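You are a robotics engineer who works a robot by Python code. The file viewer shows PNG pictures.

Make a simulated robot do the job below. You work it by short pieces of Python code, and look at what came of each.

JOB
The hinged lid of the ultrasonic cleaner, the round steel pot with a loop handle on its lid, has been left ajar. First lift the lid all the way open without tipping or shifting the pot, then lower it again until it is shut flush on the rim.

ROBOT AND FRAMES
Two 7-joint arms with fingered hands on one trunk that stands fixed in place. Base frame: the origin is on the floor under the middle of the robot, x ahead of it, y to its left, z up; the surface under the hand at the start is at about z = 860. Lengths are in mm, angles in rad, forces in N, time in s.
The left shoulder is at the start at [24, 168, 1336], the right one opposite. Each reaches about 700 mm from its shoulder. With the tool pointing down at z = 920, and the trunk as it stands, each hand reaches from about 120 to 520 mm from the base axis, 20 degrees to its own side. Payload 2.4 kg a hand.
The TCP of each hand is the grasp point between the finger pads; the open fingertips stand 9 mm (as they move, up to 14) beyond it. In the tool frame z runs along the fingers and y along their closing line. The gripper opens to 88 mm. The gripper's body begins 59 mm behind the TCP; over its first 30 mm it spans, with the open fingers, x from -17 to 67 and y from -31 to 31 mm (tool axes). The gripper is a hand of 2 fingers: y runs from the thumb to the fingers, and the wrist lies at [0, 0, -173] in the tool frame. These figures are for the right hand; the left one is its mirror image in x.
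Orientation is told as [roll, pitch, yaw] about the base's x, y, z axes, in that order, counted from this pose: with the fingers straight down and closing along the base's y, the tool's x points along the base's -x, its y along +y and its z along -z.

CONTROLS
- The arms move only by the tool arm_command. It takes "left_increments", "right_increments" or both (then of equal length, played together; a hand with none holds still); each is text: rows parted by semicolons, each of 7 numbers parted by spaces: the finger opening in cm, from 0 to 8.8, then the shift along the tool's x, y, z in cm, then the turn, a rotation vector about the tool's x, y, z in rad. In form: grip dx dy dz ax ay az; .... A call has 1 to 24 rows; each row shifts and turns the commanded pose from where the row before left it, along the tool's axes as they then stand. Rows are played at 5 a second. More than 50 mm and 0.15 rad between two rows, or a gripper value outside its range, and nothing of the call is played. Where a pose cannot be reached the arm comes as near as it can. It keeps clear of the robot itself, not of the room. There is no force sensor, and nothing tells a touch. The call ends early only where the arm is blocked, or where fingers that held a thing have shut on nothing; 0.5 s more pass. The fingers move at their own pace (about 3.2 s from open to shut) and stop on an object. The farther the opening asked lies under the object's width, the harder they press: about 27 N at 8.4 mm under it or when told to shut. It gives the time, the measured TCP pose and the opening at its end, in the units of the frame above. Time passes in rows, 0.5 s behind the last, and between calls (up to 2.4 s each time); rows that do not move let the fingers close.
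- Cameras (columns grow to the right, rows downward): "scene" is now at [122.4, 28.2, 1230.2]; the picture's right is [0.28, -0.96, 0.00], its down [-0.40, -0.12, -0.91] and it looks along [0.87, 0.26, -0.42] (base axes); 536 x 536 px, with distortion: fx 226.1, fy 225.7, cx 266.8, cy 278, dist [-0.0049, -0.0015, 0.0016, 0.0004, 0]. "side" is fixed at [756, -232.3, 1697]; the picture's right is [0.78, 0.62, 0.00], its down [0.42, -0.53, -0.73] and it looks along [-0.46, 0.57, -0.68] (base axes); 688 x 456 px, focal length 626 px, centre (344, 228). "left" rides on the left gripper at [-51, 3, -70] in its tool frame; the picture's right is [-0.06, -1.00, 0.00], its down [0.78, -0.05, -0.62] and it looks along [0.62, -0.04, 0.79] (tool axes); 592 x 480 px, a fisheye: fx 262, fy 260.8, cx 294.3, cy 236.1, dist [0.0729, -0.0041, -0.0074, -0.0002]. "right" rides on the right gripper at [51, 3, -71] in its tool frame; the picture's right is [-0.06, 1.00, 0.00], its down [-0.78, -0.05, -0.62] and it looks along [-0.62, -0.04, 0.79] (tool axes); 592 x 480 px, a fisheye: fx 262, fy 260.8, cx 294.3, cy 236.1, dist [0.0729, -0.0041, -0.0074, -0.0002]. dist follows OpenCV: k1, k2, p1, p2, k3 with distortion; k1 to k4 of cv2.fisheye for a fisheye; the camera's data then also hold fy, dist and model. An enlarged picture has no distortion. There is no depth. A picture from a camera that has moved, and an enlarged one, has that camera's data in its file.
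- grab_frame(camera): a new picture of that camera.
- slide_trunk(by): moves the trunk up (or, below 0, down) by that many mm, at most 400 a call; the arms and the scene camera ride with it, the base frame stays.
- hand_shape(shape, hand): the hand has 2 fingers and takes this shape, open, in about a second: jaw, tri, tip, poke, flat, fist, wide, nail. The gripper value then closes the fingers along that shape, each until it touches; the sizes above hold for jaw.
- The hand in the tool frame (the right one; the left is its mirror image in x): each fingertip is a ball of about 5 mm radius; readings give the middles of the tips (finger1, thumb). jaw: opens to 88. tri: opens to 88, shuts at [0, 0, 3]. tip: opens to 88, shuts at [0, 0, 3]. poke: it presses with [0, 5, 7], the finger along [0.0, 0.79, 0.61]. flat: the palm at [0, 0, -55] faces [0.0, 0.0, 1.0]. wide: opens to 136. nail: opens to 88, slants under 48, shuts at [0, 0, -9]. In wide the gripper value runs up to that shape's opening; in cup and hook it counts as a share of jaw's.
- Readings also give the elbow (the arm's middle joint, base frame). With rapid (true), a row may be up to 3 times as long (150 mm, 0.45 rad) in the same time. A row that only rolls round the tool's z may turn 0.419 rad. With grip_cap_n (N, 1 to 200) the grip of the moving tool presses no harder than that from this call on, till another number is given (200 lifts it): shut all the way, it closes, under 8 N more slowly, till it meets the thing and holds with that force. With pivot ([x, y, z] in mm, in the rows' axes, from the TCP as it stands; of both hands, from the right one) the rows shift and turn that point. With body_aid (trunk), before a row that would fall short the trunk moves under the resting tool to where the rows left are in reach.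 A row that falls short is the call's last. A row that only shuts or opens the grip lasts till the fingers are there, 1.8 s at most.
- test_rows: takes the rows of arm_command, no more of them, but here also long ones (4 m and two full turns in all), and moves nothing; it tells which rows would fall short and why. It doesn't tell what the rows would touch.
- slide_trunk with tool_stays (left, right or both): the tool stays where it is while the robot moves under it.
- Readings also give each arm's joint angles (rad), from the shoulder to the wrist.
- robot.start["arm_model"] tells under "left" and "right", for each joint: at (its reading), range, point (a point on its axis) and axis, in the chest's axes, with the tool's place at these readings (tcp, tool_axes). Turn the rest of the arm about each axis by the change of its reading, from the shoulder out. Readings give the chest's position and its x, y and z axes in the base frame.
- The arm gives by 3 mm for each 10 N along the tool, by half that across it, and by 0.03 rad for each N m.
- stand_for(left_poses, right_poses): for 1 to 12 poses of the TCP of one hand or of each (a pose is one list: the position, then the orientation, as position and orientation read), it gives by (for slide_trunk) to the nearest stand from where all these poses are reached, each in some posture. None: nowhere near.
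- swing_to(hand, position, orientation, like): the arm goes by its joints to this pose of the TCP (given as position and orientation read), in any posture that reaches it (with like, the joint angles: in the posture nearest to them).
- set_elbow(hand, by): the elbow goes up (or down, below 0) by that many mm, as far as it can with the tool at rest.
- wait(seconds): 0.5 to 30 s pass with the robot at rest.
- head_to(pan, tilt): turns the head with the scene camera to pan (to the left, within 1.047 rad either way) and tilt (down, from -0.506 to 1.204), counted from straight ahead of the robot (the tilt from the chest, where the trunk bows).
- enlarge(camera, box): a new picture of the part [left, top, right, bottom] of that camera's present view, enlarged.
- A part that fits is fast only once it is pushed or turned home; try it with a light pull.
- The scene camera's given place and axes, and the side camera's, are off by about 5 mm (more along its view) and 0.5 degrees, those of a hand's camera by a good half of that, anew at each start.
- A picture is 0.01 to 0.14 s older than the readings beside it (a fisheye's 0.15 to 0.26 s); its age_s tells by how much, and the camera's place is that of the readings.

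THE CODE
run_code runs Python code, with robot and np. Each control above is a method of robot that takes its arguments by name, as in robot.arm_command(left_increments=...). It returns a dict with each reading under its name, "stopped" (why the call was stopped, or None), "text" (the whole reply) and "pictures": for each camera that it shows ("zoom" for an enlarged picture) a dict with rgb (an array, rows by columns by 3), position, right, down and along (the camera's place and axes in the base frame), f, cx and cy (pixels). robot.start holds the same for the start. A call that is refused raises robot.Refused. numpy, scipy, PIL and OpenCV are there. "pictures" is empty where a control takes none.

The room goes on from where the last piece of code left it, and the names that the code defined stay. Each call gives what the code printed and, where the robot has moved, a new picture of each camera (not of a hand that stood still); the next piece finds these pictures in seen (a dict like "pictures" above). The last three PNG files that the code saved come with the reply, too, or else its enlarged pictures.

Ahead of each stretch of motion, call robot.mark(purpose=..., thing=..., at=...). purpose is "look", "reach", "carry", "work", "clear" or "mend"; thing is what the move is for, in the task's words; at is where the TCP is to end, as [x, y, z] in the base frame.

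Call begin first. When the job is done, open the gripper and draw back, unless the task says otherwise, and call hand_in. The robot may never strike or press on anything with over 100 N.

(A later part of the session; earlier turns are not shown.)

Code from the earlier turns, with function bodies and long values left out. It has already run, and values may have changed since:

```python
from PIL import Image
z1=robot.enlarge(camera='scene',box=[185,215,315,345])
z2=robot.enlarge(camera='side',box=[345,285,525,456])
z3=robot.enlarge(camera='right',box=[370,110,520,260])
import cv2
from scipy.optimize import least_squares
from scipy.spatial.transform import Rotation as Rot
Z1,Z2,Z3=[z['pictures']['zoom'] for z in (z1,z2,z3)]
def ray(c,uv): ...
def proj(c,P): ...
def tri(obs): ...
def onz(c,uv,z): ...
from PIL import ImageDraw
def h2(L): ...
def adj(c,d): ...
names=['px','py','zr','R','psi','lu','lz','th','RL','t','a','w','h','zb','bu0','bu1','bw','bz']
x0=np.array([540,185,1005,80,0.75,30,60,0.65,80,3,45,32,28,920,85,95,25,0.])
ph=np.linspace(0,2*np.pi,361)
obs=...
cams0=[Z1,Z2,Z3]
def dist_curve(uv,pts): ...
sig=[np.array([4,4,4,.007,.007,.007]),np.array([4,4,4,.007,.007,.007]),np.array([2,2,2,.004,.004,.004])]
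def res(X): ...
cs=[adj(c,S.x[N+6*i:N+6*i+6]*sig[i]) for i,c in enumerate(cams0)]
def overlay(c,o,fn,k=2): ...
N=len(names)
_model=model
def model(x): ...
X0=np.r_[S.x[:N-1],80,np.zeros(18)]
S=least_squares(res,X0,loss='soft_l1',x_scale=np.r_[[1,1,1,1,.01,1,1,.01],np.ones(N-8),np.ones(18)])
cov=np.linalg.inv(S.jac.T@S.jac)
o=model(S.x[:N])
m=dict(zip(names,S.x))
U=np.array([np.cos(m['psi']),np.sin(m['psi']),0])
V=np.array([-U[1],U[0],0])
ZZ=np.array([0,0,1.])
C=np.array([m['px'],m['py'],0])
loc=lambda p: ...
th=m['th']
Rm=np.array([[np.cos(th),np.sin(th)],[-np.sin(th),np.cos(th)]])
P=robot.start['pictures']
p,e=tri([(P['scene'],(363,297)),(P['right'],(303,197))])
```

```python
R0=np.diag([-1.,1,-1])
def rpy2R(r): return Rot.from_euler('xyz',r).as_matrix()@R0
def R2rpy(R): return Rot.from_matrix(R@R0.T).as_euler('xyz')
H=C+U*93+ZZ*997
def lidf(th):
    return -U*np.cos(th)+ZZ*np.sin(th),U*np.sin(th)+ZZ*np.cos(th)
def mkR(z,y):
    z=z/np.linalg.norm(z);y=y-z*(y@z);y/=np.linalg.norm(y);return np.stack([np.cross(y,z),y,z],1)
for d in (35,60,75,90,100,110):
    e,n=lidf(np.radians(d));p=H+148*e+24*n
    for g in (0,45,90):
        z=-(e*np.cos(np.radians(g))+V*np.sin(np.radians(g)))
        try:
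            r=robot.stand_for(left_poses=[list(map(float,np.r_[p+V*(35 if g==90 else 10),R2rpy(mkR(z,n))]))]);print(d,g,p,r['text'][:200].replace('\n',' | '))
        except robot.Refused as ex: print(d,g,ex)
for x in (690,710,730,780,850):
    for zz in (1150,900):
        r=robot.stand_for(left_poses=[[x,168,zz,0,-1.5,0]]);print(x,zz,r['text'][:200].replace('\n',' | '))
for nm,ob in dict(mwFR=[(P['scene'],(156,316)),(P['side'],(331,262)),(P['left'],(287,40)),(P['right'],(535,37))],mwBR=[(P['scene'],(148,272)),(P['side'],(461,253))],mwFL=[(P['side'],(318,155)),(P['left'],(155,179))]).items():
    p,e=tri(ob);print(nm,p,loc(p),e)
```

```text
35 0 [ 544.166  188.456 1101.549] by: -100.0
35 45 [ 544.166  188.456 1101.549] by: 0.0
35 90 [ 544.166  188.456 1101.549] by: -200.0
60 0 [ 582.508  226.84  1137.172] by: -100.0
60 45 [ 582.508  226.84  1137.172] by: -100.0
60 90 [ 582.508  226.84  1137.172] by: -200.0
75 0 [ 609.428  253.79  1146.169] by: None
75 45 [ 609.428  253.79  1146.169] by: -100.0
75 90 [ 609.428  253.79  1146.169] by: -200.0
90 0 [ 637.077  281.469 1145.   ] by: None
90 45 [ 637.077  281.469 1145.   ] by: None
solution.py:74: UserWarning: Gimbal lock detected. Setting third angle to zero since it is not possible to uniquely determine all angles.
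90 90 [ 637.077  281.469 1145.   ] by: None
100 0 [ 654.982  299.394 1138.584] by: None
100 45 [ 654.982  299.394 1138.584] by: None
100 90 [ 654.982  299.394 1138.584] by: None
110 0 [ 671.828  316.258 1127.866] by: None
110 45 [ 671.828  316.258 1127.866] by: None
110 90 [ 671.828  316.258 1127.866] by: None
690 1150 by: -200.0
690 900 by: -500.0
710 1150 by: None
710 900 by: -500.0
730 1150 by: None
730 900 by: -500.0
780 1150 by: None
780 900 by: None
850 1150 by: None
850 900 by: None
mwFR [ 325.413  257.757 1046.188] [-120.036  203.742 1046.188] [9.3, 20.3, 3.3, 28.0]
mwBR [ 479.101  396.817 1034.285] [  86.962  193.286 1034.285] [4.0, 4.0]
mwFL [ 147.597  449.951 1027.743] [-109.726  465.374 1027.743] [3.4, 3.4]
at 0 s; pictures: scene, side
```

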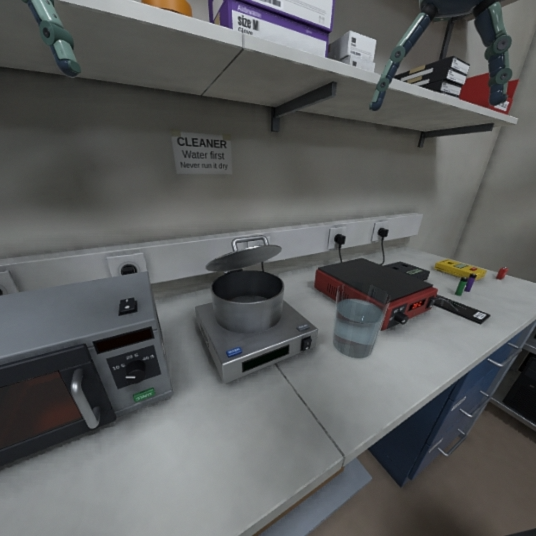

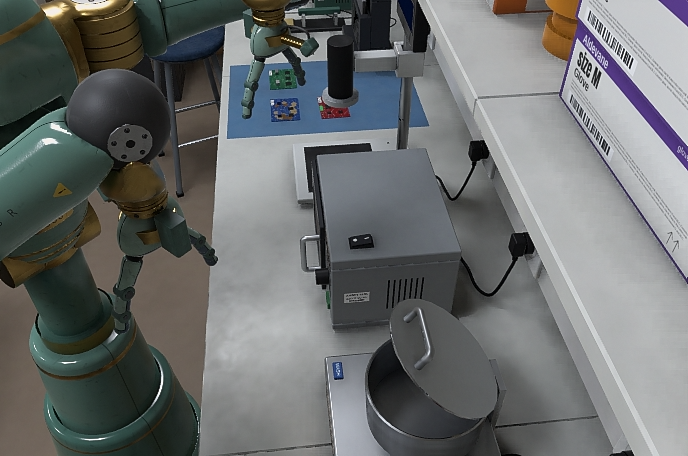

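```python
from scipy.spatial.transform import Slerp
rad=np.radians
AM=robot.start['arm_model']['left']
def fk(q,st,dz=0):
    T=np.eye(3);t=np.zeros(3);pts=[]
    for qi,q0,p,a in zip(q,AM['at'],AM['point'],AM['axis']):
        p=np.array(p);a=np.array(a)/np.linalg.norm(a);pts.append(T@p+t)
        Ri=Rot.from_rotvec(a*(qi-q0)).as_matrix();t=T@(p-Ri@p)+t;T=T@Ri
    Rc=np.array(st['chest axes']).T;pc=np.array(st['chest position'])+ZZ*dz
    return Rc@(T@np.array(AM['tcp'])+t)+pc,Rc@T@np.array(AM['tool_axes']).T,[Rc@p+pc for p in pts]
lo,hi=np.array(AM['range']).T
def ik(p,R,q0,st,dz=0):
    def f(q):
        a,b,_=fk(q,st,dz);return np.r_[a-p,200*Rot.from_matrix(b@R.T).as_rotvec(),2*(q-q0)]
    s=least_squares(f,np.clip(q0,lo+1e-4,hi-1e-4),bounds=(lo,hi));return s.x,np.linalg.norm(s.fun[:6])
def ori(d,gam,al):
    e,n=lidf(rad(d));z=-(e*np.cos(rad(gam))+V*np.sin(rad(gam)))*np.cos(rad(al))+n*np.sin(rad(al));return mkR(z,n)
def lidpt(d,r,phi,nn):
    e,n=lidf(rad(d));return H+e*(93+r*np.cos(rad(phi)))+V*r*np.sin(rad(phi))+n*nn
def open_ori(d): return ori(d,np.interp(d,[35,120],[58,92]),np.interp(d,[35,120],[2,24]))
def open_pose(d,g):  # thumb tip on the underside of the lid at angle d
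    R=open_ori(d);return lidpt(d,71,60,-4.7-5)-R@np.array([0,-(g/2+5.5),3]),R
def interp(a,b,n,ease=False):
    s=np.arange(1,n+1)/n
    if ease: s=0.5*s+0.5*(3*s**2-2*s**3)
    sl=Slerp([0,1],Rot.from_matrix([a[1],b[1]]));return [(a[0]+(b[0]-a[0])*t,sl(min(t,1)).as_matrix()) for t in s]
def rows(cur,poses,grips):
    out=[];p,R=cur
    for (p2,R2),g in zip(poses,np.broadcast_to(grips,len(poses))):
        d=R.T@(p2-p)/10;w=Rot.from_matrix(R.T@R2).as_rotvec()
        out.append(' '.join(['%.2f'%(g/10)]+['%.3f'%x for x in d]+['%.4f'%x for x in w]));p,R=p2,R2
    return '; '.join(out)
def pose(st): return np.array(st['left_position'],float),rpy2R(st['left_orientation'])
st=robot.start
Rg=open_ori(35.2);pg=lidpt(35.2,74,60,-3);pre=(pg-55*Rg[:,2],Rg)
for dz in (0,-100):
    cur=pose(st);cur=(cur[0]+ZZ*dz,cur[1])
    path=interp(cur,pre,12)+interp(pre,(pg,Rg),2)+[open_pose(d,22) for d in range(40,121,10)]
    q=np.array(st['left_joint angles'])
    print(dz)
    for p,R in path:
        q,er=ik(p,R,q,st,dz);pts=fk(q,st,dz)[2];print(loc(p).round(),'w',loc(pts[5]).round(),'e',loc(pts[3]).round(),q.round(2),round(er,1))
cur=pose(st)
path=interp(cur,pre,12)+interp(pre,(pg,Rg),2)+[open_pose(d,22) for d in range(40,121,10)]
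print(robot.test_rows(left_increments=rows(cur,path,30))['text'])
```

```text
0
[-163.  234. 1271.] w [-180.  243. 1443.] e [-151.  471. 1342.] [ 1.49  1.32 -0.98  2.29 -1.37  1.92 -0.68] 0.0
[-151.  223. 1254.] w [-185.  242. 1422.] e [-154.  476. 1337.] [ 1.44  1.34 -1.01  2.34 -1.52  1.82 -0.79] 0.0
[-140.  212. 1237.] w [-189.  242. 1400.] e [-157.  482. 1333.] [ 1.38  1.37 -1.05  2.38 -1.69  1.7  -0.89] 0.0
[-129.  200. 1220.] w [-191.  244. 1375.] e [-161.  489. 1329.] [ 1.32  1.4  -1.09  2.42 -1.86  1.57 -0.97] 0.0
[-118.  189. 1203.] w [-191.  246. 1349.] e [-164.  495. 1324.] [ 1.25  1.42 -1.15  2.44 -2.05  1.42 -1.04] 0.0
[-107.  178. 1186.] w [-189.  249. 1321.] e [-167.  499. 1320.] [ 1.17  1.44 -1.21  2.43 -2.25  1.27 -1.08] 0.0
[ -96.  167. 1169.] w [-184.  252. 1291.] e [-169.  501. 1315.] [ 1.1   1.45 -1.26  2.4  -2.46  1.1  -1.11] 0.0
[ -84.  156. 1152.] w [-176.  254. 1261.] e [-170.  501. 1308.] [ 1.02  1.44 -1.31  2.35 -2.68  0.94 -1.11] 0.0
[ -73.  144. 1135.] w [-166.  256. 1229.] e [-176.  502. 1280.] [ 0.53  1.37 -0.88  2.26 -2.86  0.81 -1.19] 0.4
[ -62.  133. 1118.] w [-153.  258. 1197.] e [-208.  503. 1208.] [ 0.03  1.11 -0.33  2.15 -2.86  0.68 -1.61] 0.1
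[ -51.  122. 1102.] w [-137.  258. 1164.] e [-223.  494. 1180.] [ 0.    0.99 -0.29  2.01 -2.86  0.48 -1.84] 0.0
[ -40.  111. 1085.] w [-118.  258. 1132.] e [-223.  483. 1171.] [ 0.05  0.95 -0.36  1.85 -2.86  0.24 -1.98] 0.0
[ -27.   87. 1077.] w [-106.  234. 1125.] e [-213.  458. 1164.] [ 0.2   0.9  -0.48  1.73 -2.84  0.23 -2.01] 0.0
[ -15.   64. 1069.] w [ -93.  211. 1117.] e [-204.  432. 1160.] [ 0.33  0.84 -0.58  1.61 -2.82  0.21 -2.04] 0.0
[  -3.   65. 1086.] w [ -75.  215. 1134.] e [-185.  434. 1185.] [ 0.45  0.93 -0.7   1.59 -2.67  0.16 -1.99] 0.0
[  14.   66. 1101.] w [ -48.  220. 1147.] e [-161.  431. 1225.] [ 0.72  1.04 -1.05  1.5  -2.49 -0.   -1.81] 0.1
[  33.   66. 1113.] w [ -21.  225. 1156.] e [-145.  419. 1255.] [ 1.01  1.07 -1.4   1.38 -2.52 -0.18 -1.47] 0.1
[  54.   67. 1122.] w [   5.  229. 1159.] e [-138.  404. 1268.] [ 1.16  1.03 -1.6   1.24 -2.56 -0.33 -1.17] 0.0
[  76.   68. 1126.] w [  29.  231. 1159.] e [-135.  386. 1271.] [ 1.23  0.97 -1.7   1.06 -2.57 -0.47 -0.91] 0.0
[  98.   69. 1127.] w [  50.  233. 1156.] e [-134.  362. 1267.] [ 1.25  0.88 -1.76  0.85 -2.56 -0.6  -0.67] 0.0
[ 120.   70. 1124.] w [  68.  233. 1150.] e [-138.  329. 1256.] [ 1.24  0.75 -1.81  0.56 -2.55 -0.74 -0.4 ] 0.1
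[ 141.   70. 1116.] w [  75.  231. 1147.] e [-151.  291. 1237.] [ 1.2   0.59 -1.85  0.21 -2.56 -0.84 -0.1 ] 7.3
[ 161.   71. 1106.] w [  74.  229. 1145.] e [-152.  289. 1237.] [ 1.2   0.58 -1.87  0.21 -2.53 -0.76  0.08] 19.8
-100
[-163.  234. 1179.] w [-180.  243. 1351.] e [-150.  468. 1244.] [ 1.51  1.31 -0.97  2.27 -1.35  1.95 -0.68] 0.0
[-151.  223. 1170.] w [-185.  242. 1339.] e [-151.  471. 1241.] [ 1.48  1.32 -0.98  2.31 -1.48  1.88 -0.79] 0.0
[-140.  212. 1162.] w [-189.  242. 1325.] e [-153.  475. 1238.] [ 1.44  1.34 -1.    2.35 -1.62  1.78 -0.9 ] 0.0
[-129.  200. 1153.] w [-191.  244. 1309.] e [-157.  481. 1235.] [ 1.4   1.36 -1.03  2.38 -1.76  1.67 -0.99] 0.0
[-118.  189. 1145.] w [-191.  246. 1291.] e [-160.  488. 1232.] [ 1.35  1.4  -1.06  2.41 -1.9   1.54 -1.08] 0.0
[-107.  178. 1136.] w [-189.  249. 1271.] e [-165.  495. 1229.] [ 1.3   1.43 -1.1   2.42 -2.05  1.39 -1.16] 0.0
[ -96.  167. 1127.] w [-184.  252. 1250.] e [-168.  501. 1227.] [ 1.24  1.45 -1.14  2.42 -2.21  1.23 -1.22] 0.0
[ -84.  156. 1119.] w [-176.  254. 1227.] e [-171.  505. 1224.] [ 1.18  1.47 -1.18  2.39 -2.37  1.06 -1.26] 0.0
[ -73.  144. 1110.] w [-166.  257. 1204.] e [-173.  507. 1221.] [ 1.12  1.48 -1.23  2.35 -2.54  0.89 -1.29] 0.0
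[ -62.  133. 1102.] w [-153.  258. 1180.] e [-172.  506. 1216.] [ 1.06  1.47 -1.26  2.28 -2.73  0.72 -1.28] 0.0
[ -51.  122. 1093.] w [-137.  258. 1156.] e [-174.  504. 1191.] [ 0.59  1.4  -0.82  2.19 -2.86  0.56 -1.37] 0.3
[ -40.  111. 1085.] w [-118.  258. 1132.] e [-182.  499. 1154.] [ 0.3   1.27 -0.52  2.07 -2.86  0.4  -1.61] 0.1
[ -27.   87. 1077.] w [-106.  234. 1125.] e [-175.  475. 1136.] [ 0.46  1.17 -0.64  1.97 -2.79  0.41 -1.73] 0.0
[ -15.   64. 1069.] w [ -93.  211. 1117.] e [-168.  450. 1124.] [ 0.57  1.08 -0.73  1.86 -2.75  0.41 -1.82] 0.0
[  -3.   65. 1086.] w [ -75.  215. 1134.] e [-160.  451. 1143.] [ 0.69  1.13 -0.81  1.81 -2.54  0.35 -1.87] 0.0
[  14.   66. 1101.] w [ -48.  220. 1147.] e [-152.  449. 1166.] [ 0.89  1.17 -0.99  1.71 -2.1   0.24 -2.07] 0.1
[  33.   66. 1113.] w [ -21.  225. 1156.] e [-152.  439. 1152.] [ 0.81  1.11 -0.81  1.58 -1.52  0.32 -2.54] 0.1
[  54.   67. 1122.] w [   5.  229. 1160.] e [-152.  424. 1140.] [ 0.79  1.03 -0.67  1.44 -1.29  0.44 -2.68] 0.0
[  76.   68. 1126.] w [  29.  231. 1159.] e [-150.  406. 1135.] [ 0.82  0.95 -0.61  1.29 -1.17  0.54 -2.7 ] 0.0
[  98.   69. 1127.] w [  50.  232. 1156.] e [-147.  387. 1134.] [ 0.88  0.89 -0.58  1.12 -1.09  0.61 -2.67] 0.0
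[ 120.   70. 1124.] w [  68.  232. 1150.] e [-144.  367. 1137.] [ 0.94  0.82 -0.57  0.95 -1.04  0.66 -2.61] 0.0
[ 141.   70. 1116.] w [  84.  231. 1143.] e [-141.  344. 1145.] [ 1.03  0.75 -0.57  0.75 -1.02  0.71 -2.54] 0.0
[ 161.   71. 1106.] w [  97.  229. 1136.] e [-138.  313. 1161.] [ 1.15  0.66 -0.58  0.47 -1.01  0.77 -2.5 ] 0.1
left hand would fall short: row 22, 23 (row 22: the arm is stretched; short by 10.0 mm and 0.07 rad; the last pose is in reach with the trunk moved by -100.0 mm; with body_aid the robot looks for a place from which the rows are in reach)
left fingertips at the last pose, as now bent (base frame): [[634.0, 401.0, 1085.0], [607.0, 318.0, 1131.0]]
at 0 s; pictures: scene, side
```

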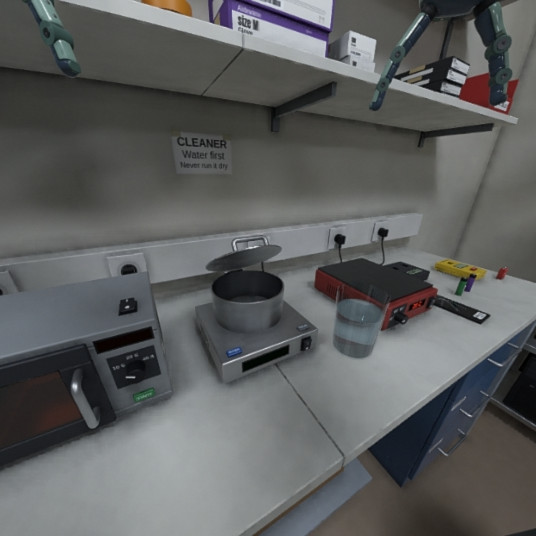

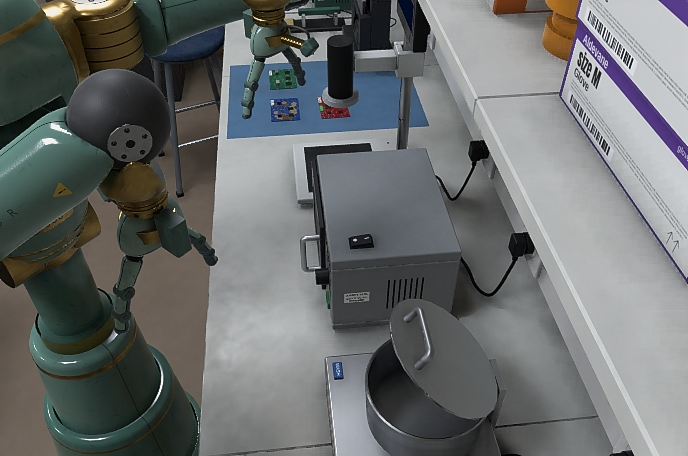

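```python
def open_ori(d): return ori(d,np.interp(d,[35,120],[42,88]),np.interp(d,[35,120],[2,25]))
Rg=open_ori(35.2);pg=lidpt(35.2,74,57,-3);pre=(pg-55*Rg[:,2],Rg)
dz=-100
cur=pose(st);cur=(cur[0]+ZZ*dz,cur[1])
def close_pose(d,g,gam,al):
    R=ori(d,gam,al);return lidpt(d,71,58,-1.4+5)-R@np.array([0,(g/2+5),3]),R
path=interp(cur,pre,12)+interp(pre,(pg,Rg),2)+[open_pose(d,22) for d in range(40,111,10)]+[open_pose(d,22) for d in range(100,30,-20)]+[close_pose(25,22,45,-15),close_pose(15,26,48,-30),close_pose(7,40,50,-42),close_pose(0,44,50,-52)]
q=np.array(st['left_joint angles'])
for p,R in path:
    q,er=ik(p,R,q,st,dz);pts=fk(q,st,dz)[2];print(loc(p).round(),'w',loc(pts[5]).round(),'e',loc(pts[3]).round(),q.round(2),round(er,1))
print(np.linalg.norm(Rot.from_matrix(cur[1].T@Rg).as_rotvec()))
```

```text
[-164.  233. 1180.] w [-180.  238. 1352.] e [-147.  462. 1244.] [ 1.52  1.28 -0.98  2.26 -1.34  1.98 -0.66] 0.0
[-153.  221. 1172.] w [-186.  232. 1341.] e [-146.  458. 1241.] [ 1.49  1.27 -0.99  2.29 -1.47  1.94 -0.75] 0.0
[-143.  209. 1164.] w [-191.  227. 1329.] e [-145.  456. 1237.] [ 1.47  1.26 -1.02  2.32 -1.6   1.88 -0.84] 0.0
[-133.  197. 1156.] w [-195.  224. 1315.] e [-145.  456. 1234.] [ 1.44  1.26 -1.04  2.35 -1.74  1.82 -0.92] 0.0
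[-123.  184. 1148.] w [-198.  221. 1300.] e [-145.  456. 1229.] [ 1.41  1.26 -1.07  2.37 -1.88  1.75 -1.  ] 0.0
[-113.  172. 1140.] w [-199.  219. 1283.] e [-146.  458. 1225.] [ 1.37  1.27 -1.11  2.38 -2.03  1.66 -1.08] 0.0
[-103.  160. 1133.] w [-198.  218. 1265.] e [-147.  460. 1220.] [ 1.33  1.28 -1.15  2.39 -2.17  1.56 -1.15] 0.0
[ -93.  148. 1125.] w [-195.  217. 1246.] e [-148.  462. 1215.] [ 1.28  1.28 -1.19  2.39 -2.32  1.45 -1.21] 0.0
[ -83.  136. 1117.] w [-190.  217. 1225.] e [-150.  464. 1210.] [ 1.23  1.29 -1.23  2.37 -2.48  1.33 -1.27] 0.0
[ -72.  123. 1109.] w [-182.  217. 1205.] e [-151.  466. 1204.] [ 1.19  1.29 -1.26  2.33 -2.63  1.2  -1.31] 0.0
[ -62.  111. 1101.] w [-173.  216. 1184.] e [-152.  466. 1198.] [ 1.14  1.29 -1.29  2.28 -2.78  1.06 -1.33] 0.0
[ -52.   99. 1093.] w [-160.  215. 1163.] e [-170.  464. 1134.] [ 0.53  1.14 -0.65  2.21 -2.86  0.98 -1.65] 0.5
[ -35.   80. 1082.] w [-143.  196. 1151.] e [-172.  443. 1111.] [ 0.53  1.02 -0.61  2.09 -2.86  0.95 -1.77] 0.1
[ -18.   62. 1071.] w [-126.  178. 1140.] e [-174.  420. 1095.] [ 0.56  0.91 -0.6   1.96 -2.86  0.91 -1.86] 0.0
[  -3.   64. 1086.] w [-104.  186. 1158.] e [-167.  424. 1108.] [ 0.61  0.96 -0.59  1.91 -2.69  0.85 -1.9 ] 0.0
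[  13.   65. 1102.] w [ -72.  197. 1175.] e [-160.  426. 1122.] [ 0.67  0.99 -0.57  1.8  -2.39  0.75 -2.  ] 0.0
[  33.   66. 1114.] w [ -39.  207. 1185.] e [-156.  421. 1128.] [ 0.72  0.99 -0.54  1.67 -2.09  0.7  -2.14] 0.0
[  54.   67. 1123.] w [  -7.  215. 1188.] e [-154.  409. 1126.] [ 0.76  0.94 -0.48  1.51 -1.84  0.71 -2.29] 0.0
[  76.   68. 1127.] w [  22.  222. 1186.] e [-152.  392. 1124.] [ 0.8   0.87 -0.42  1.34 -1.66  0.75 -2.38] 0.0
[  98.   69. 1128.] w [  48.  226. 1180.] e [-149.  372. 1124.] [ 0.86  0.8  -0.37  1.15 -1.54  0.8  -2.42] 0.0
[ 120.   70. 1125.] w [  70.  229. 1170.] e [-146.  351. 1130.] [ 0.93  0.74 -0.33  0.96 -1.47  0.84 -2.43] 0.0
[ 142.   70. 1117.] w [  87.  229. 1159.] e [-143.  329. 1141.] [ 1.02  0.67 -0.31  0.73 -1.43  0.86 -2.41] 0.0
[ 120.   70. 1125.] w [  70.  229. 1170.] e [-146.  351. 1130.] [ 0.93  0.73 -0.33  0.96 -1.48  0.84 -2.43] 0.0
[  76.   68. 1127.] w [  22.  222. 1186.] e [-152.  390. 1122.] [ 0.79  0.86 -0.39  1.34 -1.67  0.77 -2.38] 0.0
[  33.   66. 1114.] w [ -39.  207. 1185.] e [-162.  414. 1112.] [ 0.66  0.92 -0.41  1.67 -2.11  0.77 -2.2 ] 0.0
[  -3.   64. 1086.] w [-104.  186. 1158.] e [-179.  414. 1084.] [ 0.52  0.85 -0.42  1.91 -2.67  0.91 -2.05] 0.0
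[ -35.   65. 1044.] w [-123.  183. 1135.] e [-181.  423. 1085.] [ 0.49  0.89 -0.52  1.95 -2.65  0.94 -2.17] 0.0
[ -43.   69. 1023.] w [-118.  180. 1132.] e [-174.  422. 1094.] [ 0.55  0.92 -0.6   1.92 -2.51  0.99 -2.35] 0.0
[ -50.   75. 1002.] w [-118.  173. 1127.] e [-171.  417. 1097.] [ 0.59  0.91 -0.67  1.89 -2.46  1.07 -2.46] 0.0
[-52.  78. 986.] w [-121.  160. 1123.] e [-169.  405. 1096.] [ 0.64  0.88 -0.73  1.86 -2.48  1.19 -2.5 ] 0.0
1.6011125302876248
at 0 s; pictures: none, as the robot has not moved
```

```python
def open_ori(d): return ori(d,np.interp(d,[35,120],[55,88]),np.interp(d,[35,120],[-12,26]))
Rg=open_ori(35.2);pg=lidpt(35.2,74,60,-5);pre=(pg-50*Rg[:,2],Rg)
cur=pose(st);cur=(cur[0]+ZZ*dz,cur[1])
path=interp(cur,pre,12)+interp(pre,(pg,Rg),2)+[open_pose(d,22) for d in range(40,121,10)]
q=np.array(st['left_joint angles']);ok=True
for p,R in path:
    q,er=ik(p,R,q,st,dz);pts=fk(q,st,dz)[2];print(loc(p).round(),'w',loc(pts[5]).round(),'e',loc(pts[3]).round(),q.round(2),round(er,1));ok&=(er<1 and q[4]>-2.8)
if ok:
    robot.mark(purpose='reach',thing='lid of the ultrasonic cleaner',at=[float(x) for x in pg])
    st=robot.slide_trunk(by=-100);print(st['text'])
    cur=pose(st);path=interp(cur,pre,13,True);rw=rows(cur,path,np.linspace(84,36,13))
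    t=robot.test_rows(left_increments=rw);print(t['text'])
    if 'fall short' not in t['text'] or 'no row' in t['text']:
        st=robot.arm_command(left_increments=rw);print(st['text'])
```

```text
[-162.  234. 1180.] w [-175.  242. 1352.] e [-149.  467. 1243.] [ 1.51  1.3  -0.97  2.25 -1.33  1.95 -0.7 ] 0.0
[-150.  222. 1172.] w [-177.  240. 1342.] e [-150.  468. 1241.] [ 1.48  1.31 -0.98  2.27 -1.45  1.88 -0.82] 0.0
[-139.  210. 1164.] w [-177.  239. 1330.] e [-151.  471. 1238.] [ 1.45  1.32 -0.99  2.29 -1.56  1.8  -0.95] 0.0
[-127.  198. 1156.] w [-175.  239. 1317.] e [-153.  475. 1234.] [ 1.41  1.34 -1.01  2.3  -1.67  1.69 -1.07] 0.0
[-115.  187. 1148.] w [-172.  239. 1302.] e [-156.  480. 1232.] [ 1.37  1.36 -1.03  2.31 -1.77  1.57 -1.19] 0.0
[-103.  175. 1140.] w [-167.  241. 1287.] e [-158.  485. 1229.] [ 1.32  1.38 -1.06  2.31 -1.87  1.44 -1.3 ] 0.0
[ -92.  163. 1132.] w [-160.  242. 1270.] e [-161.  489. 1226.] [ 1.28  1.4  -1.09  2.3  -1.97  1.3  -1.4 ] 0.0
[ -80.  151. 1124.] w [-151.  243. 1252.] e [-163.  492. 1223.] [ 1.23  1.41 -1.12  2.27 -2.05  1.14 -1.51] 0.0
[ -68.  139. 1116.] w [-139.  244. 1234.] e [-164.  494. 1220.] [ 1.19  1.42 -1.15  2.23 -2.13  0.98 -1.62] 0.0
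[ -56.  128. 1108.] w [-125.  245. 1215.] e [-164.  493. 1216.] [ 1.15  1.41 -1.17  2.16 -2.18  0.81 -1.73] 0.0
[ -45.  116. 1100.] w [-110.  244. 1197.] e [-162.  489. 1211.] [ 1.11  1.39 -1.2   2.09 -2.21  0.64 -1.86] 0.0
[ -33.  104. 1092.] w [ -92.  243. 1177.] e [-159.  483. 1205.] [ 1.1   1.36 -1.24  1.99 -2.18  0.47 -2.04] 0.0
[ -25.   84. 1080.] w [ -83.  223. 1165.] e [-151.  463. 1194.] [ 1.09  1.27 -1.25  1.9  -2.21  0.47 -2.04] 0.0
[ -16.   64. 1068.] w [ -75.  203. 1153.] e [-145.  442. 1183.] [ 1.09  1.18 -1.26  1.81 -2.22  0.47 -2.06] 0.0
[  -1.   62. 1085.] w [ -53.  205. 1167.] e [-142.  438. 1189.] [ 1.15  1.17 -1.26  1.72 -1.95  0.44 -2.26] 0.0
[  15.   63. 1100.] w [ -27.  213. 1175.] e [-142.  436. 1185.] [ 1.11  1.16 -1.15  1.61 -1.54  0.44 -2.55] 0.1
[  34.   64. 1113.] w [  -1.  220. 1178.] e [-142.  428. 1175.] [ 1.04  1.11 -1.02  1.48 -1.26  0.5  -2.73] 0.0
[  55.   65. 1121.] w [  23.  226. 1177.] e [-141.  416. 1167.] [ 1.01  1.06 -0.92  1.34 -1.09  0.57 -2.8 ] 0.0
[  77.   67. 1126.] w [  43.  230. 1173.] e [-139.  402. 1162.] [ 1.02  1.   -0.86  1.19 -0.98  0.62 -2.8 ] 0.0
[  99.   68. 1127.] w [  61.  232. 1167.] e [-138.  385. 1159.] [ 1.04  0.93 -0.83  1.04 -0.91  0.66 -2.75] 0.0
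[ 121.   69. 1124.] w [  75.  232. 1160.] e [-136.  368. 1160.] [ 1.08  0.87 -0.82  0.89 -0.87  0.68 -2.66] 0.0
[ 142.   70. 1117.] w [  87.  230. 1154.] e [-135.  347. 1164.] [ 1.14  0.8  -0.84  0.72 -0.85  0.7  -2.56] 0.0
[ 161.   71. 1107.] w [  98.  227. 1149.] e [-134.  320. 1173.] [ 1.22  0.72 -0.87  0.5  -0.86  0.73 -2.45] 0.0
clock: 1.8
left_position: [258.0, 247.2, 1188.5]
left_orientation: [-0.002, 0.003, 0.0]
left_finger_gap: 87.9
left_shape: jaw
left_fingertips: [[-0.3, 48.8, 3.0], [0.0, -49.9, 3.2]]
left_joint angles: [1.531, 1.316, -0.918, 2.274, -1.19, 2.011, -0.534]
left_elbow: [117.8, 423.4, 1247.5]
right_position: [410.0, -47.8, 1190.4]
right_orientation: [-0.002, 0.0, 0.001]
right_finger_gap: 87.8
right_shape: jaw
right_fingertips: [[-0.2, 49.6, 4.0], [-0.2, -49.9, 3.2]]
right_joint angles: [1.642, 0.374, -1.138, 1.522, 1.578, -2.018, -0.415]
right_elbow: [289.3, -244.3, 1256.3]
trunk travel left (down, up): [-465.0, 385.0]
chest position: [13.3, 1.1, 1237.5]
chest axes: [[0.9991, 0.0, -0.0423], [0.0, 1.0, -0.001], [0.0423, 0.001, 0.9991]]
head pan, tilt: [0.286, 0.433]
every row is in reach
left fingertips at the last pose, as now bent (base frame): [[488.0, 265.0, 1128.0], [430.0, 230.0, 1055.0]]
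Traceback (most recent call last):
  File "code8", line 15, in <module>
    st=robot.arm_command(left_increments=rw);print(st['text'])
Refused: row 5 steps farther than a row can; nothing moved
at 2 s; pictures: scene, right, left, side
```

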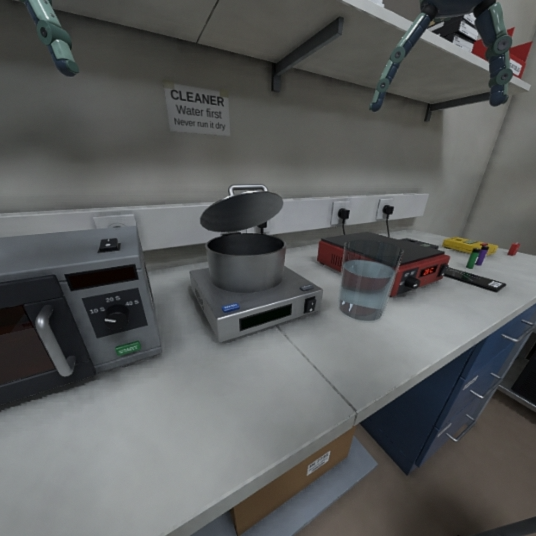

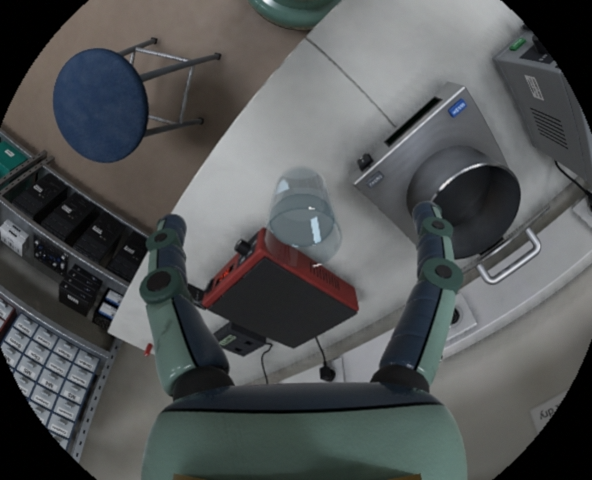

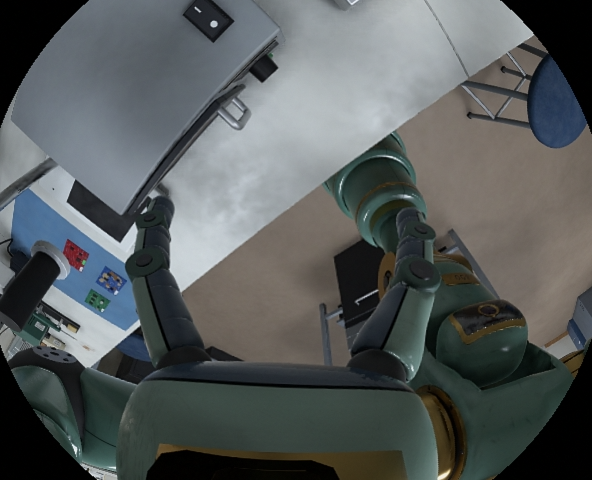

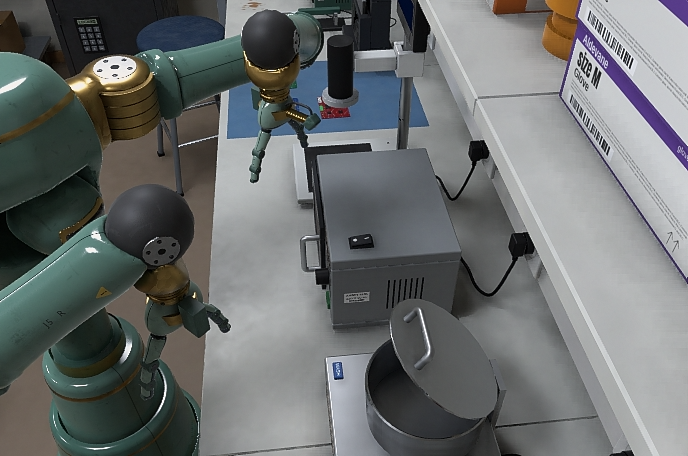

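```python
zs=robot.enlarge(camera='scene',box=[175,170,335,345])['pictures']['zoom']
zr_=robot.enlarge(camera='right',box=[400,140,560,300])['pictures']['zoom']
cur=pose(st);path=interp(cur,pre,15,True);rw=rows(cur,path,np.maximum(np.linspace(82,28,15),36))
robot.mark(purpose='reach',thing='lid of the ultrasonic cleaner',at=[float(x) for x in pg])
st=robot.arm_command(left_increments=rw);print(st['text']);cmd=pre
print(pre[0],R2rpy(pre[1]))
o=model(S.x[:N])
zl=robot.grab_frame(camera='left')['pictures']['left']
overlay(zs,o,'a.png');overlay(zr_,o,'b.png');overlay(zl,o,'c.png')
```

```text
clock: 5.9
left_position: [456.6, 247.5, 1090.7]
left_orientation: [0.983, -0.491, -1.646]
left_finger_gap: 36.0
left_shape: jaw
left_fingertips: [[0.4, 23.0, 2.5], [0.3, -22.8, 2.6]]
left_joint angles: [1.012, 1.386, -1.14, 2.046, -2.253, 0.485, -1.977]
left_elbow: [98.5, 431.0, 1206.1]
right_position: [410.0, -46.2, 1188.3]
right_orientation: [-0.002, 0.0, 0.001]
right_finger_gap: 87.8
right_shape: jaw
right_fingertips: [[-0.2, 49.6, 4.0], [-0.2, -49.9, 3.2]]
right_joint angles: [1.641, 0.374, -1.138, 1.522, 1.576, -2.016, -0.415]
right_elbow: [291.6, -240.9, 1259.7]
left joints allow a turn about the tool's z of: [1.047, -6.283]
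trunk travel left (down, up): [-465.0, 385.0]
chest position: [13.4, 1.2, 1237.5]
chest axes: [[0.9991, -0.0001, -0.0424], [0.0, 1.0, -0.0011], [0.0424, 0.0011, 0.9991]]
head pan, tilt: [0.286, 0.433]
[ 457.314  248.951 1092.427] [ 0.979 -0.492 -1.649]
at 6 s; pictures: scene, left, side, a.png, b.png, c.png
```

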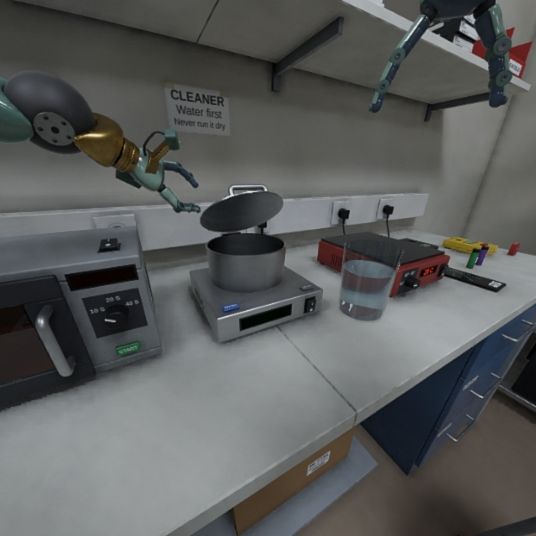

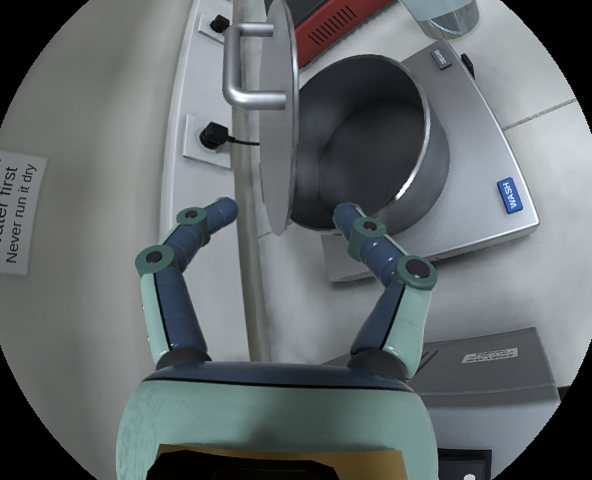

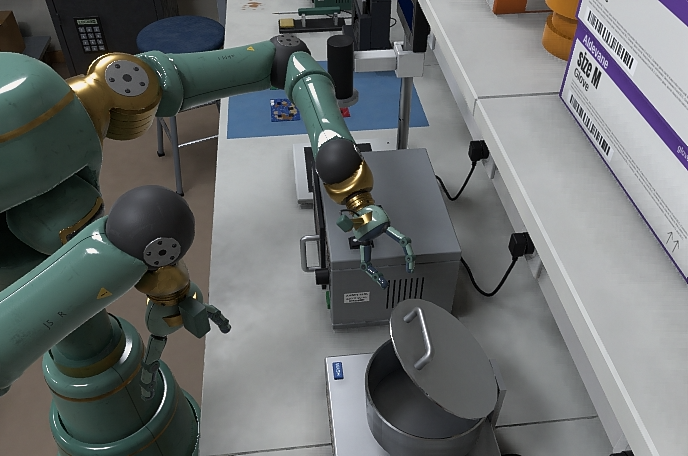

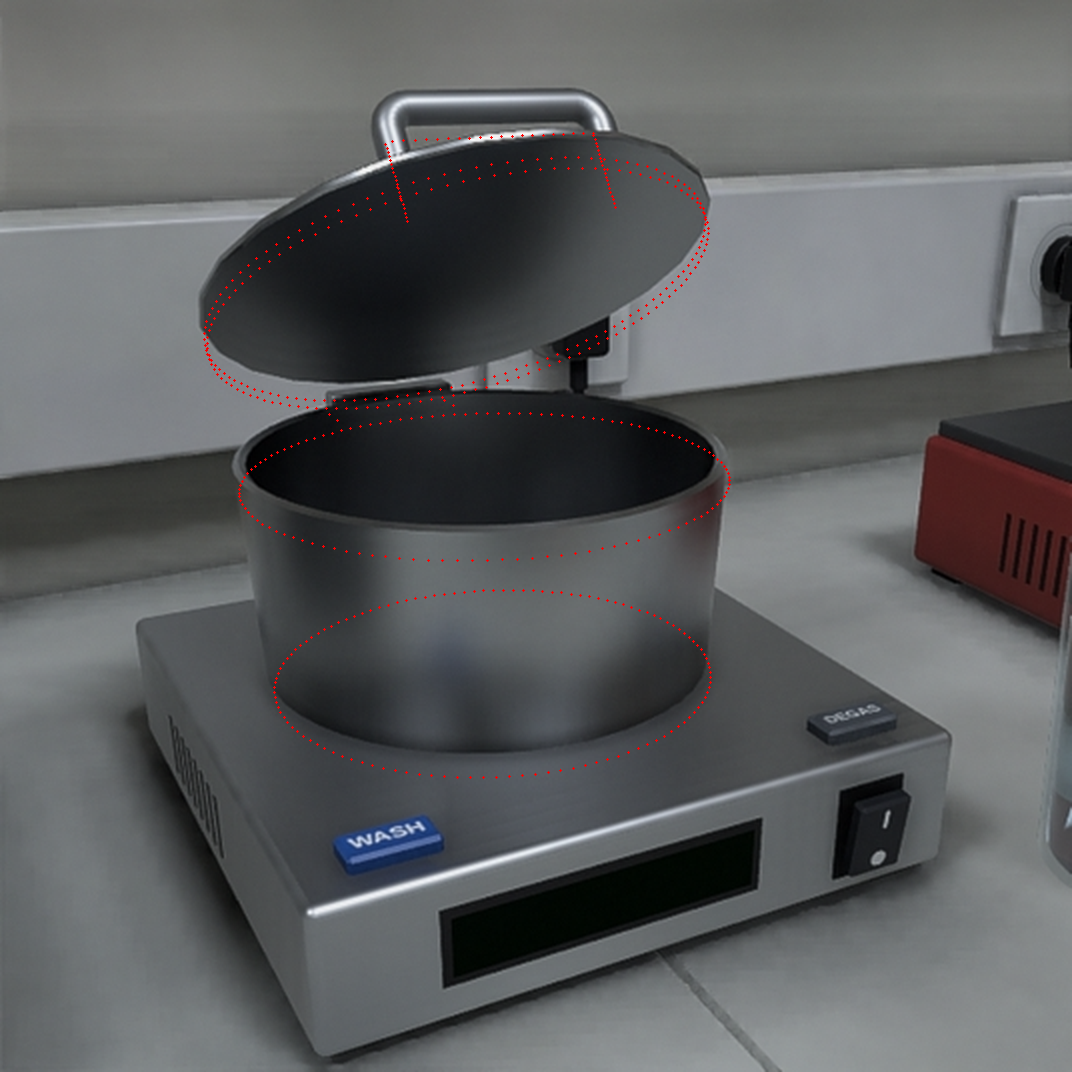

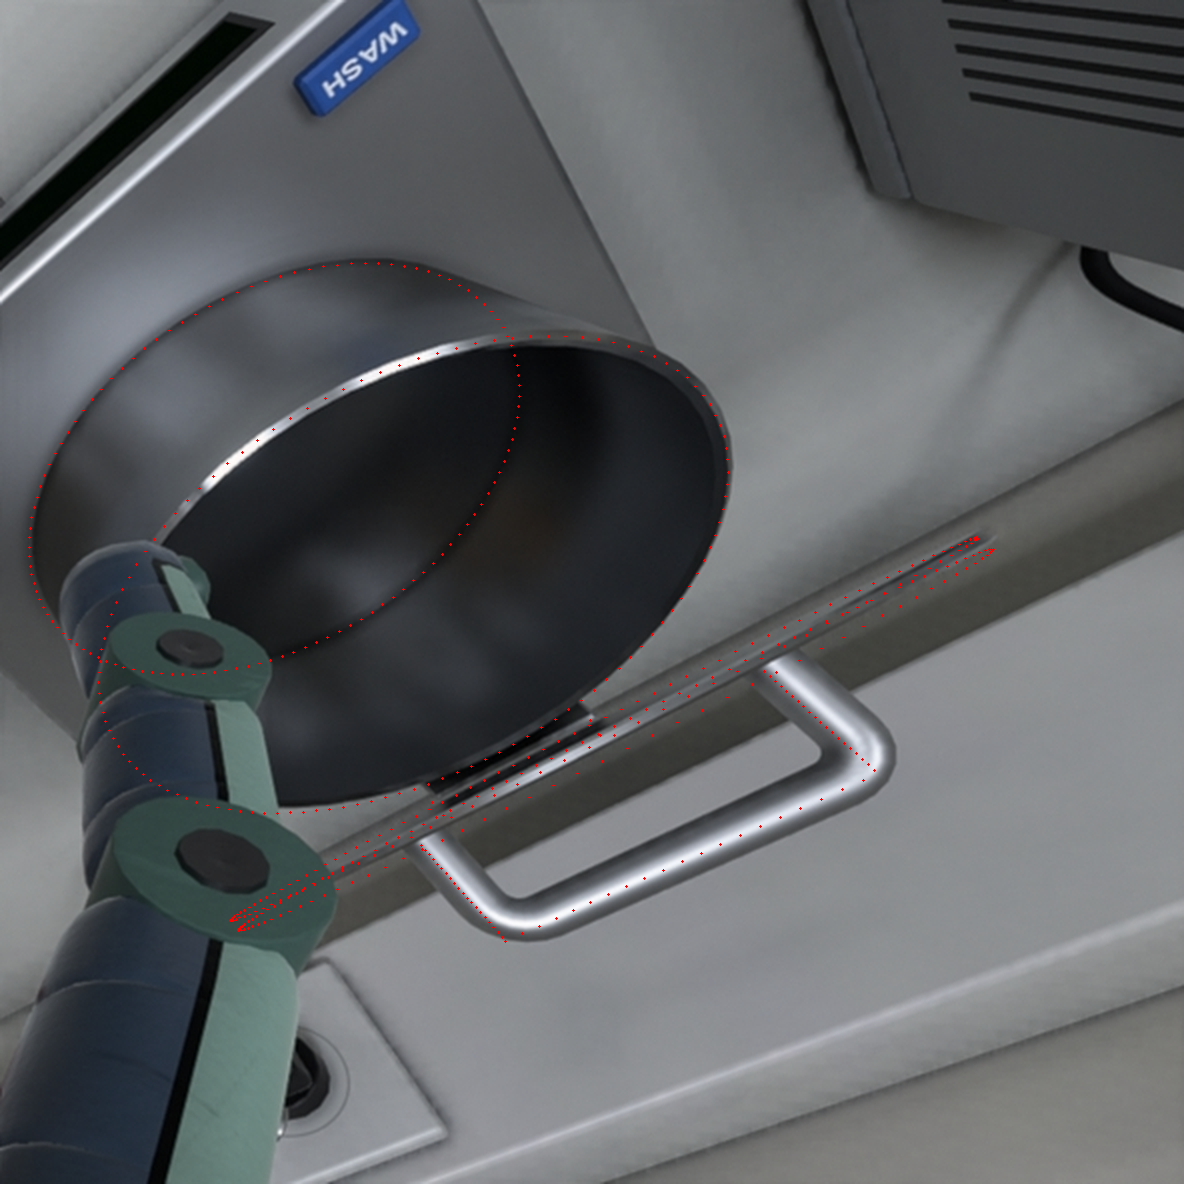

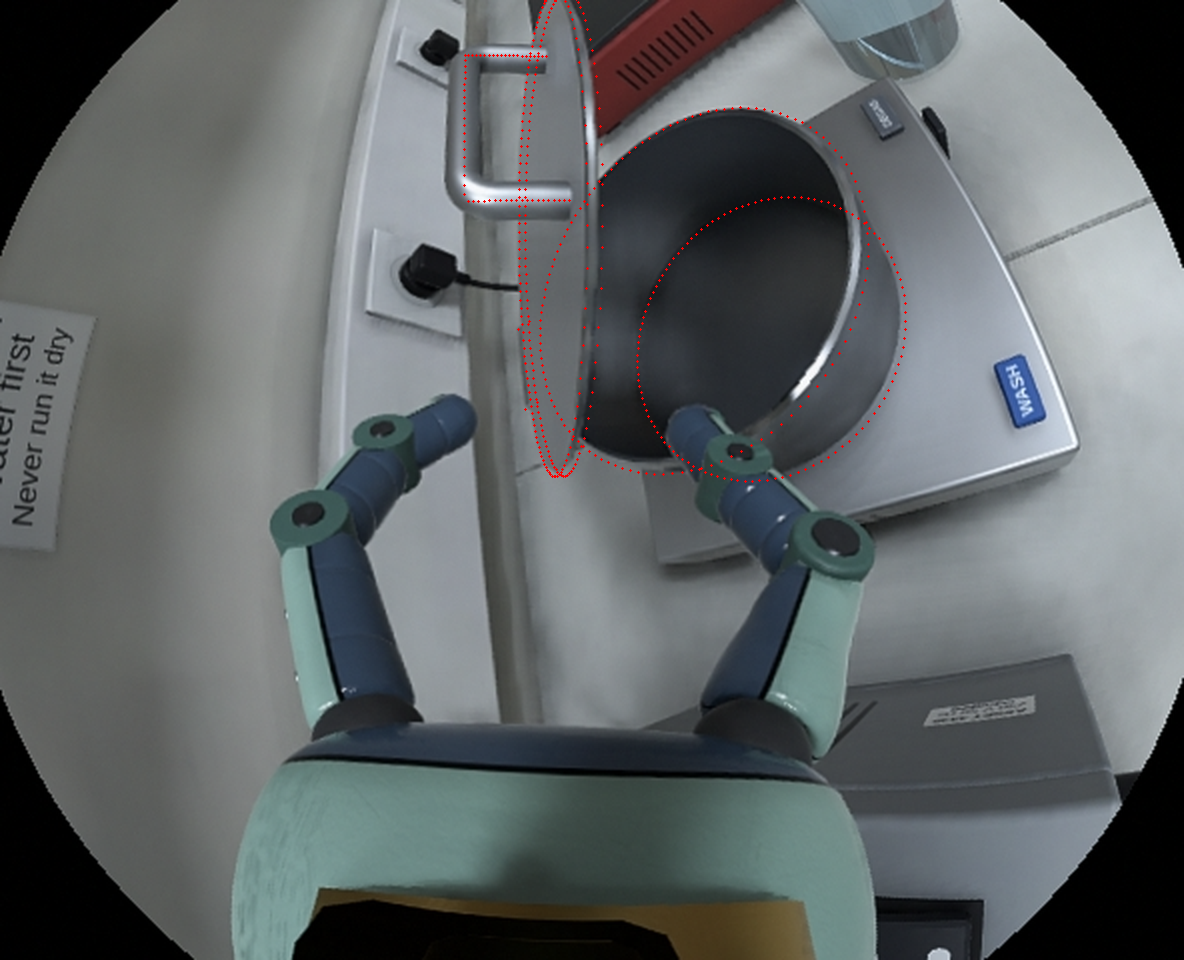

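```python
cams0=[Z1,Z2,Z3,zl];sig=sig[:3]+[np.array([2,2,2,.004,.004,.004])]
obs+=[(3,'rim',h2([(600,178),(660,128),(735,107),(800,122),(845,170),(862,240),(850,320),(810,390),(640,461),(590,447)])),
(3,'lt',h2([(520,250),(524,380),(540,450),(557,468)])),(3,'lb',h2([(598,200),(594,330),(583,420),(590,80)])),
(3,'fL',h2([(570,201)])),(3,'fR',h2([(546,60)])),(3,'bar',h2([(463,130)])),(3,'legL',h2([(520,201)])),(3,'legR',h2([(505,58)])),(3,'bot',h2([(899,320),(885,400),(840,455),(880,245)]))]
pc,Rc=pose(st);tips=np.array([pc+Rc@np.array(t) for t in st['left_fingertips']])
print('tips in left cam',(proj(zl,tips)+.5)*2-.5,'side',proj(seen['side'],tips))
def res2(X):
    c=adj(zl,X[N+18:N+24]*sig[3]);return np.r_[res(X),(proj(c,tips)-h2([(453,417),(691,428)])).ravel()/1.5]
S2=least_squares(res2,np.r_[S.x,np.zeros(6)],loss='soft_l1',x_scale=np.r_[[1,1,1,1,.01,1,1,.01],np.ones(N-8),np.ones(24)])
cov=np.linalg.inv(S2.jac.T@S2.jac)
print([(n,round(float(a),3),round(float(b),2)) for n,a,b in zip(names,S2.x,np.sqrt(np.diag(cov)))])
print(S2.x[N:].reshape(4,6),np.sqrt(np.mean(S2.fun**2)))
m=dict(zip(names,S2.x));th=m['th'];Rm=np.array([[np.cos(th),np.sin(th)],[-np.sin(th),np.cos(th)]])
for g in (0,1,2): print('hinge',g,np.linalg.solve(np.eye(2)-Rm,np.array([m['lu'],m['lz']])-Rm@np.array([0,g])))
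print(model(S2.x[:N])['bar'].mean(0))
```

```text
tips in left cam [[458.041 436.767]
 [716.713 449.339]] side [[407.348 269.017]
 [382.298 284.162]]
[('px', 551.725, 2.16), ('py', 199.535, 0.92), ('zr', 988.307, 1.79), ('R', 83.894, 0.41), ('psi', 0.785, 0.0), ('lu', 14.613, 0.37), ('lz', 55.54, 0.44), ('th', 0.615, 0.0), ('RL', 86.112, 0.44), ('t', 3.071, 0.28), ('a', 55.041, 0.46), ('w', 34.723, 0.23), ('h', 25.826, 0.26), ('zb', 913.225, 2.16), ('bu0', 88.109, 0.66), ('bu1', 97.636, 0.66), ('bw', 24.377, 0.24), ('bz', 1.967, 0.61), ('Rb', 79.832, 0.55)]
[[-0.515  0.348 -1.881 -1.521  0.076  0.047]
 [-0.127  0.209 -0.134 -0.283  0.21  -0.153]
 [-1.207  0.15   0.717 -1.393  0.351  0.36 ]
 [-2.905  0.542  0.188  0.284 -0.042  0.546]] 1.159268494184972
hinge 0 [94.733  4.767]
hinge 1 [93.159  5.267]
hinge 2 [91.585  5.767]
[ 542.058  189.879 1099.209]
at 6 s; pictures: none, as the robot has not moved
```

```python
C=np.array([m['px'],m['py'],0]);H=C+U*93.2+ZZ*(m['zr']+5.3)
pg=lidpt(35.2,72,60,-3)
path=interp(pre,(pg,Rg),4,True)
robot.mark(purpose='reach',thing='lid of the ultrasonic cleaner',at=[float(x) for x in pg])
st=robot.arm_command(left_increments=rows(cmd,path,[32,26,20,14]),grip_cap_n=8);cmd=path[-1]
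print(st['text']);print(cmd[0],R2rpy(cmd[1]))
```

```text
clock: 7.2
left_position: [497.7, 233.4, 1066.3]
left_orientation: [0.987, -0.491, -1.648]
left_finger_gap: 11.9
left_shape: jaw
left_fingertips: [[-0.4, 7.1, 2.4], [-0.2, -9.8, 1.4]]
left_joint angles: [1.082, 1.211, -1.227, 1.862, -2.286, 0.475, -1.998]
left_elbow: [137.7, 410.3, 1184.0]
right_position: [409.9, -46.0, 1188.5]
right_orientation: [-0.002, 0.0, 0.001]
right_finger_gap: 87.8
right_shape: jaw
right_fingertips: [[-0.2, 49.6, 4.0], [-0.2, -49.9, 3.2]]
right_joint angles: [1.648, 0.372, -1.134, 1.52, 1.581, -2.021, -0.414]
right_elbow: [288.2, -242.1, 1253.8]
left joints allow a turn about the tool's z of: [1.745, -6.283]
trunk travel left (down, up): [-465.0, 385.0]
chest position: [14.1, 1.5, 1235.4]
chest axes: [[0.9991, -0.0001, -0.0435], [0.0, 1.0, -0.0011], [0.0435, 0.0011, 0.9991]]
head pan, tilt: [0.286, 0.433]
[ 497.758  233.739 1065.516] [ 0.979 -0.492 -1.649]
at 7 s; pictures: scene, left, side
```

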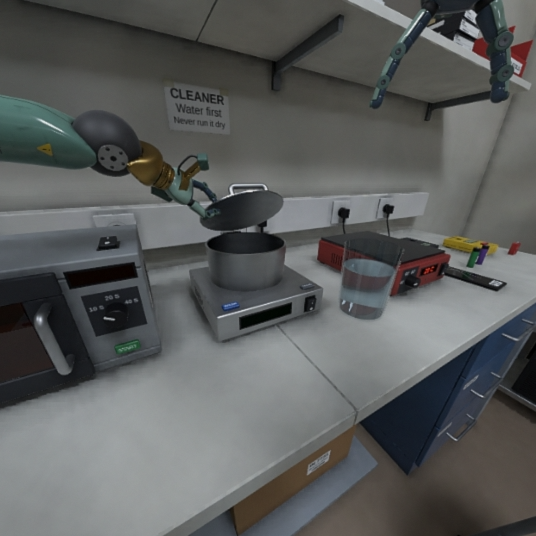

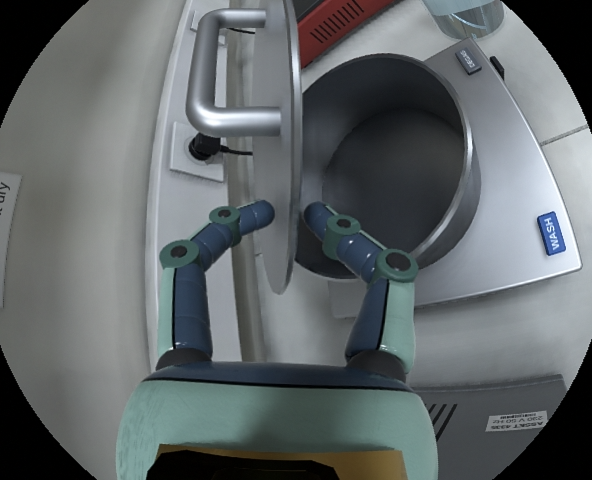

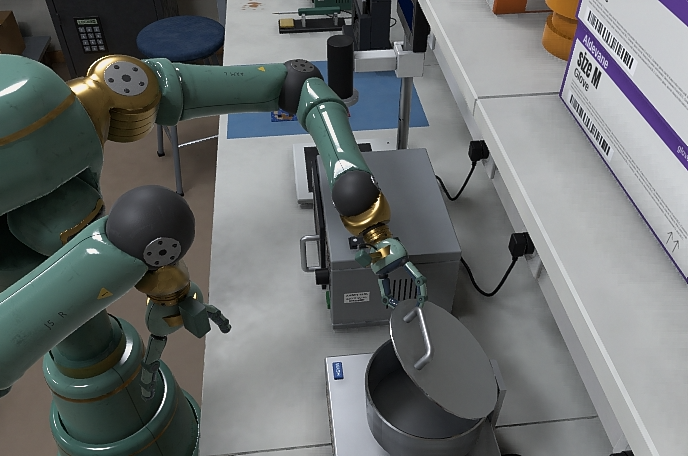

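```python
r=robot.enlarge(camera='left',box=[200,140,400,310]);print(r['text'])
SB=[320,250,620,456]
ref_side=robot.enlarge(camera='side',box=SB)['pictures']['zoom']
r=robot.enlarge(camera='scene',box=[160,150,300,290])
print(robot.grab_frame(camera='left')['text'])
```

```text
2.74 times; it has an f, cx and cy of its own
taken
at 7 s; pictures: 050_zoom.png, 051_zoom.png, 052_zoom.png
```

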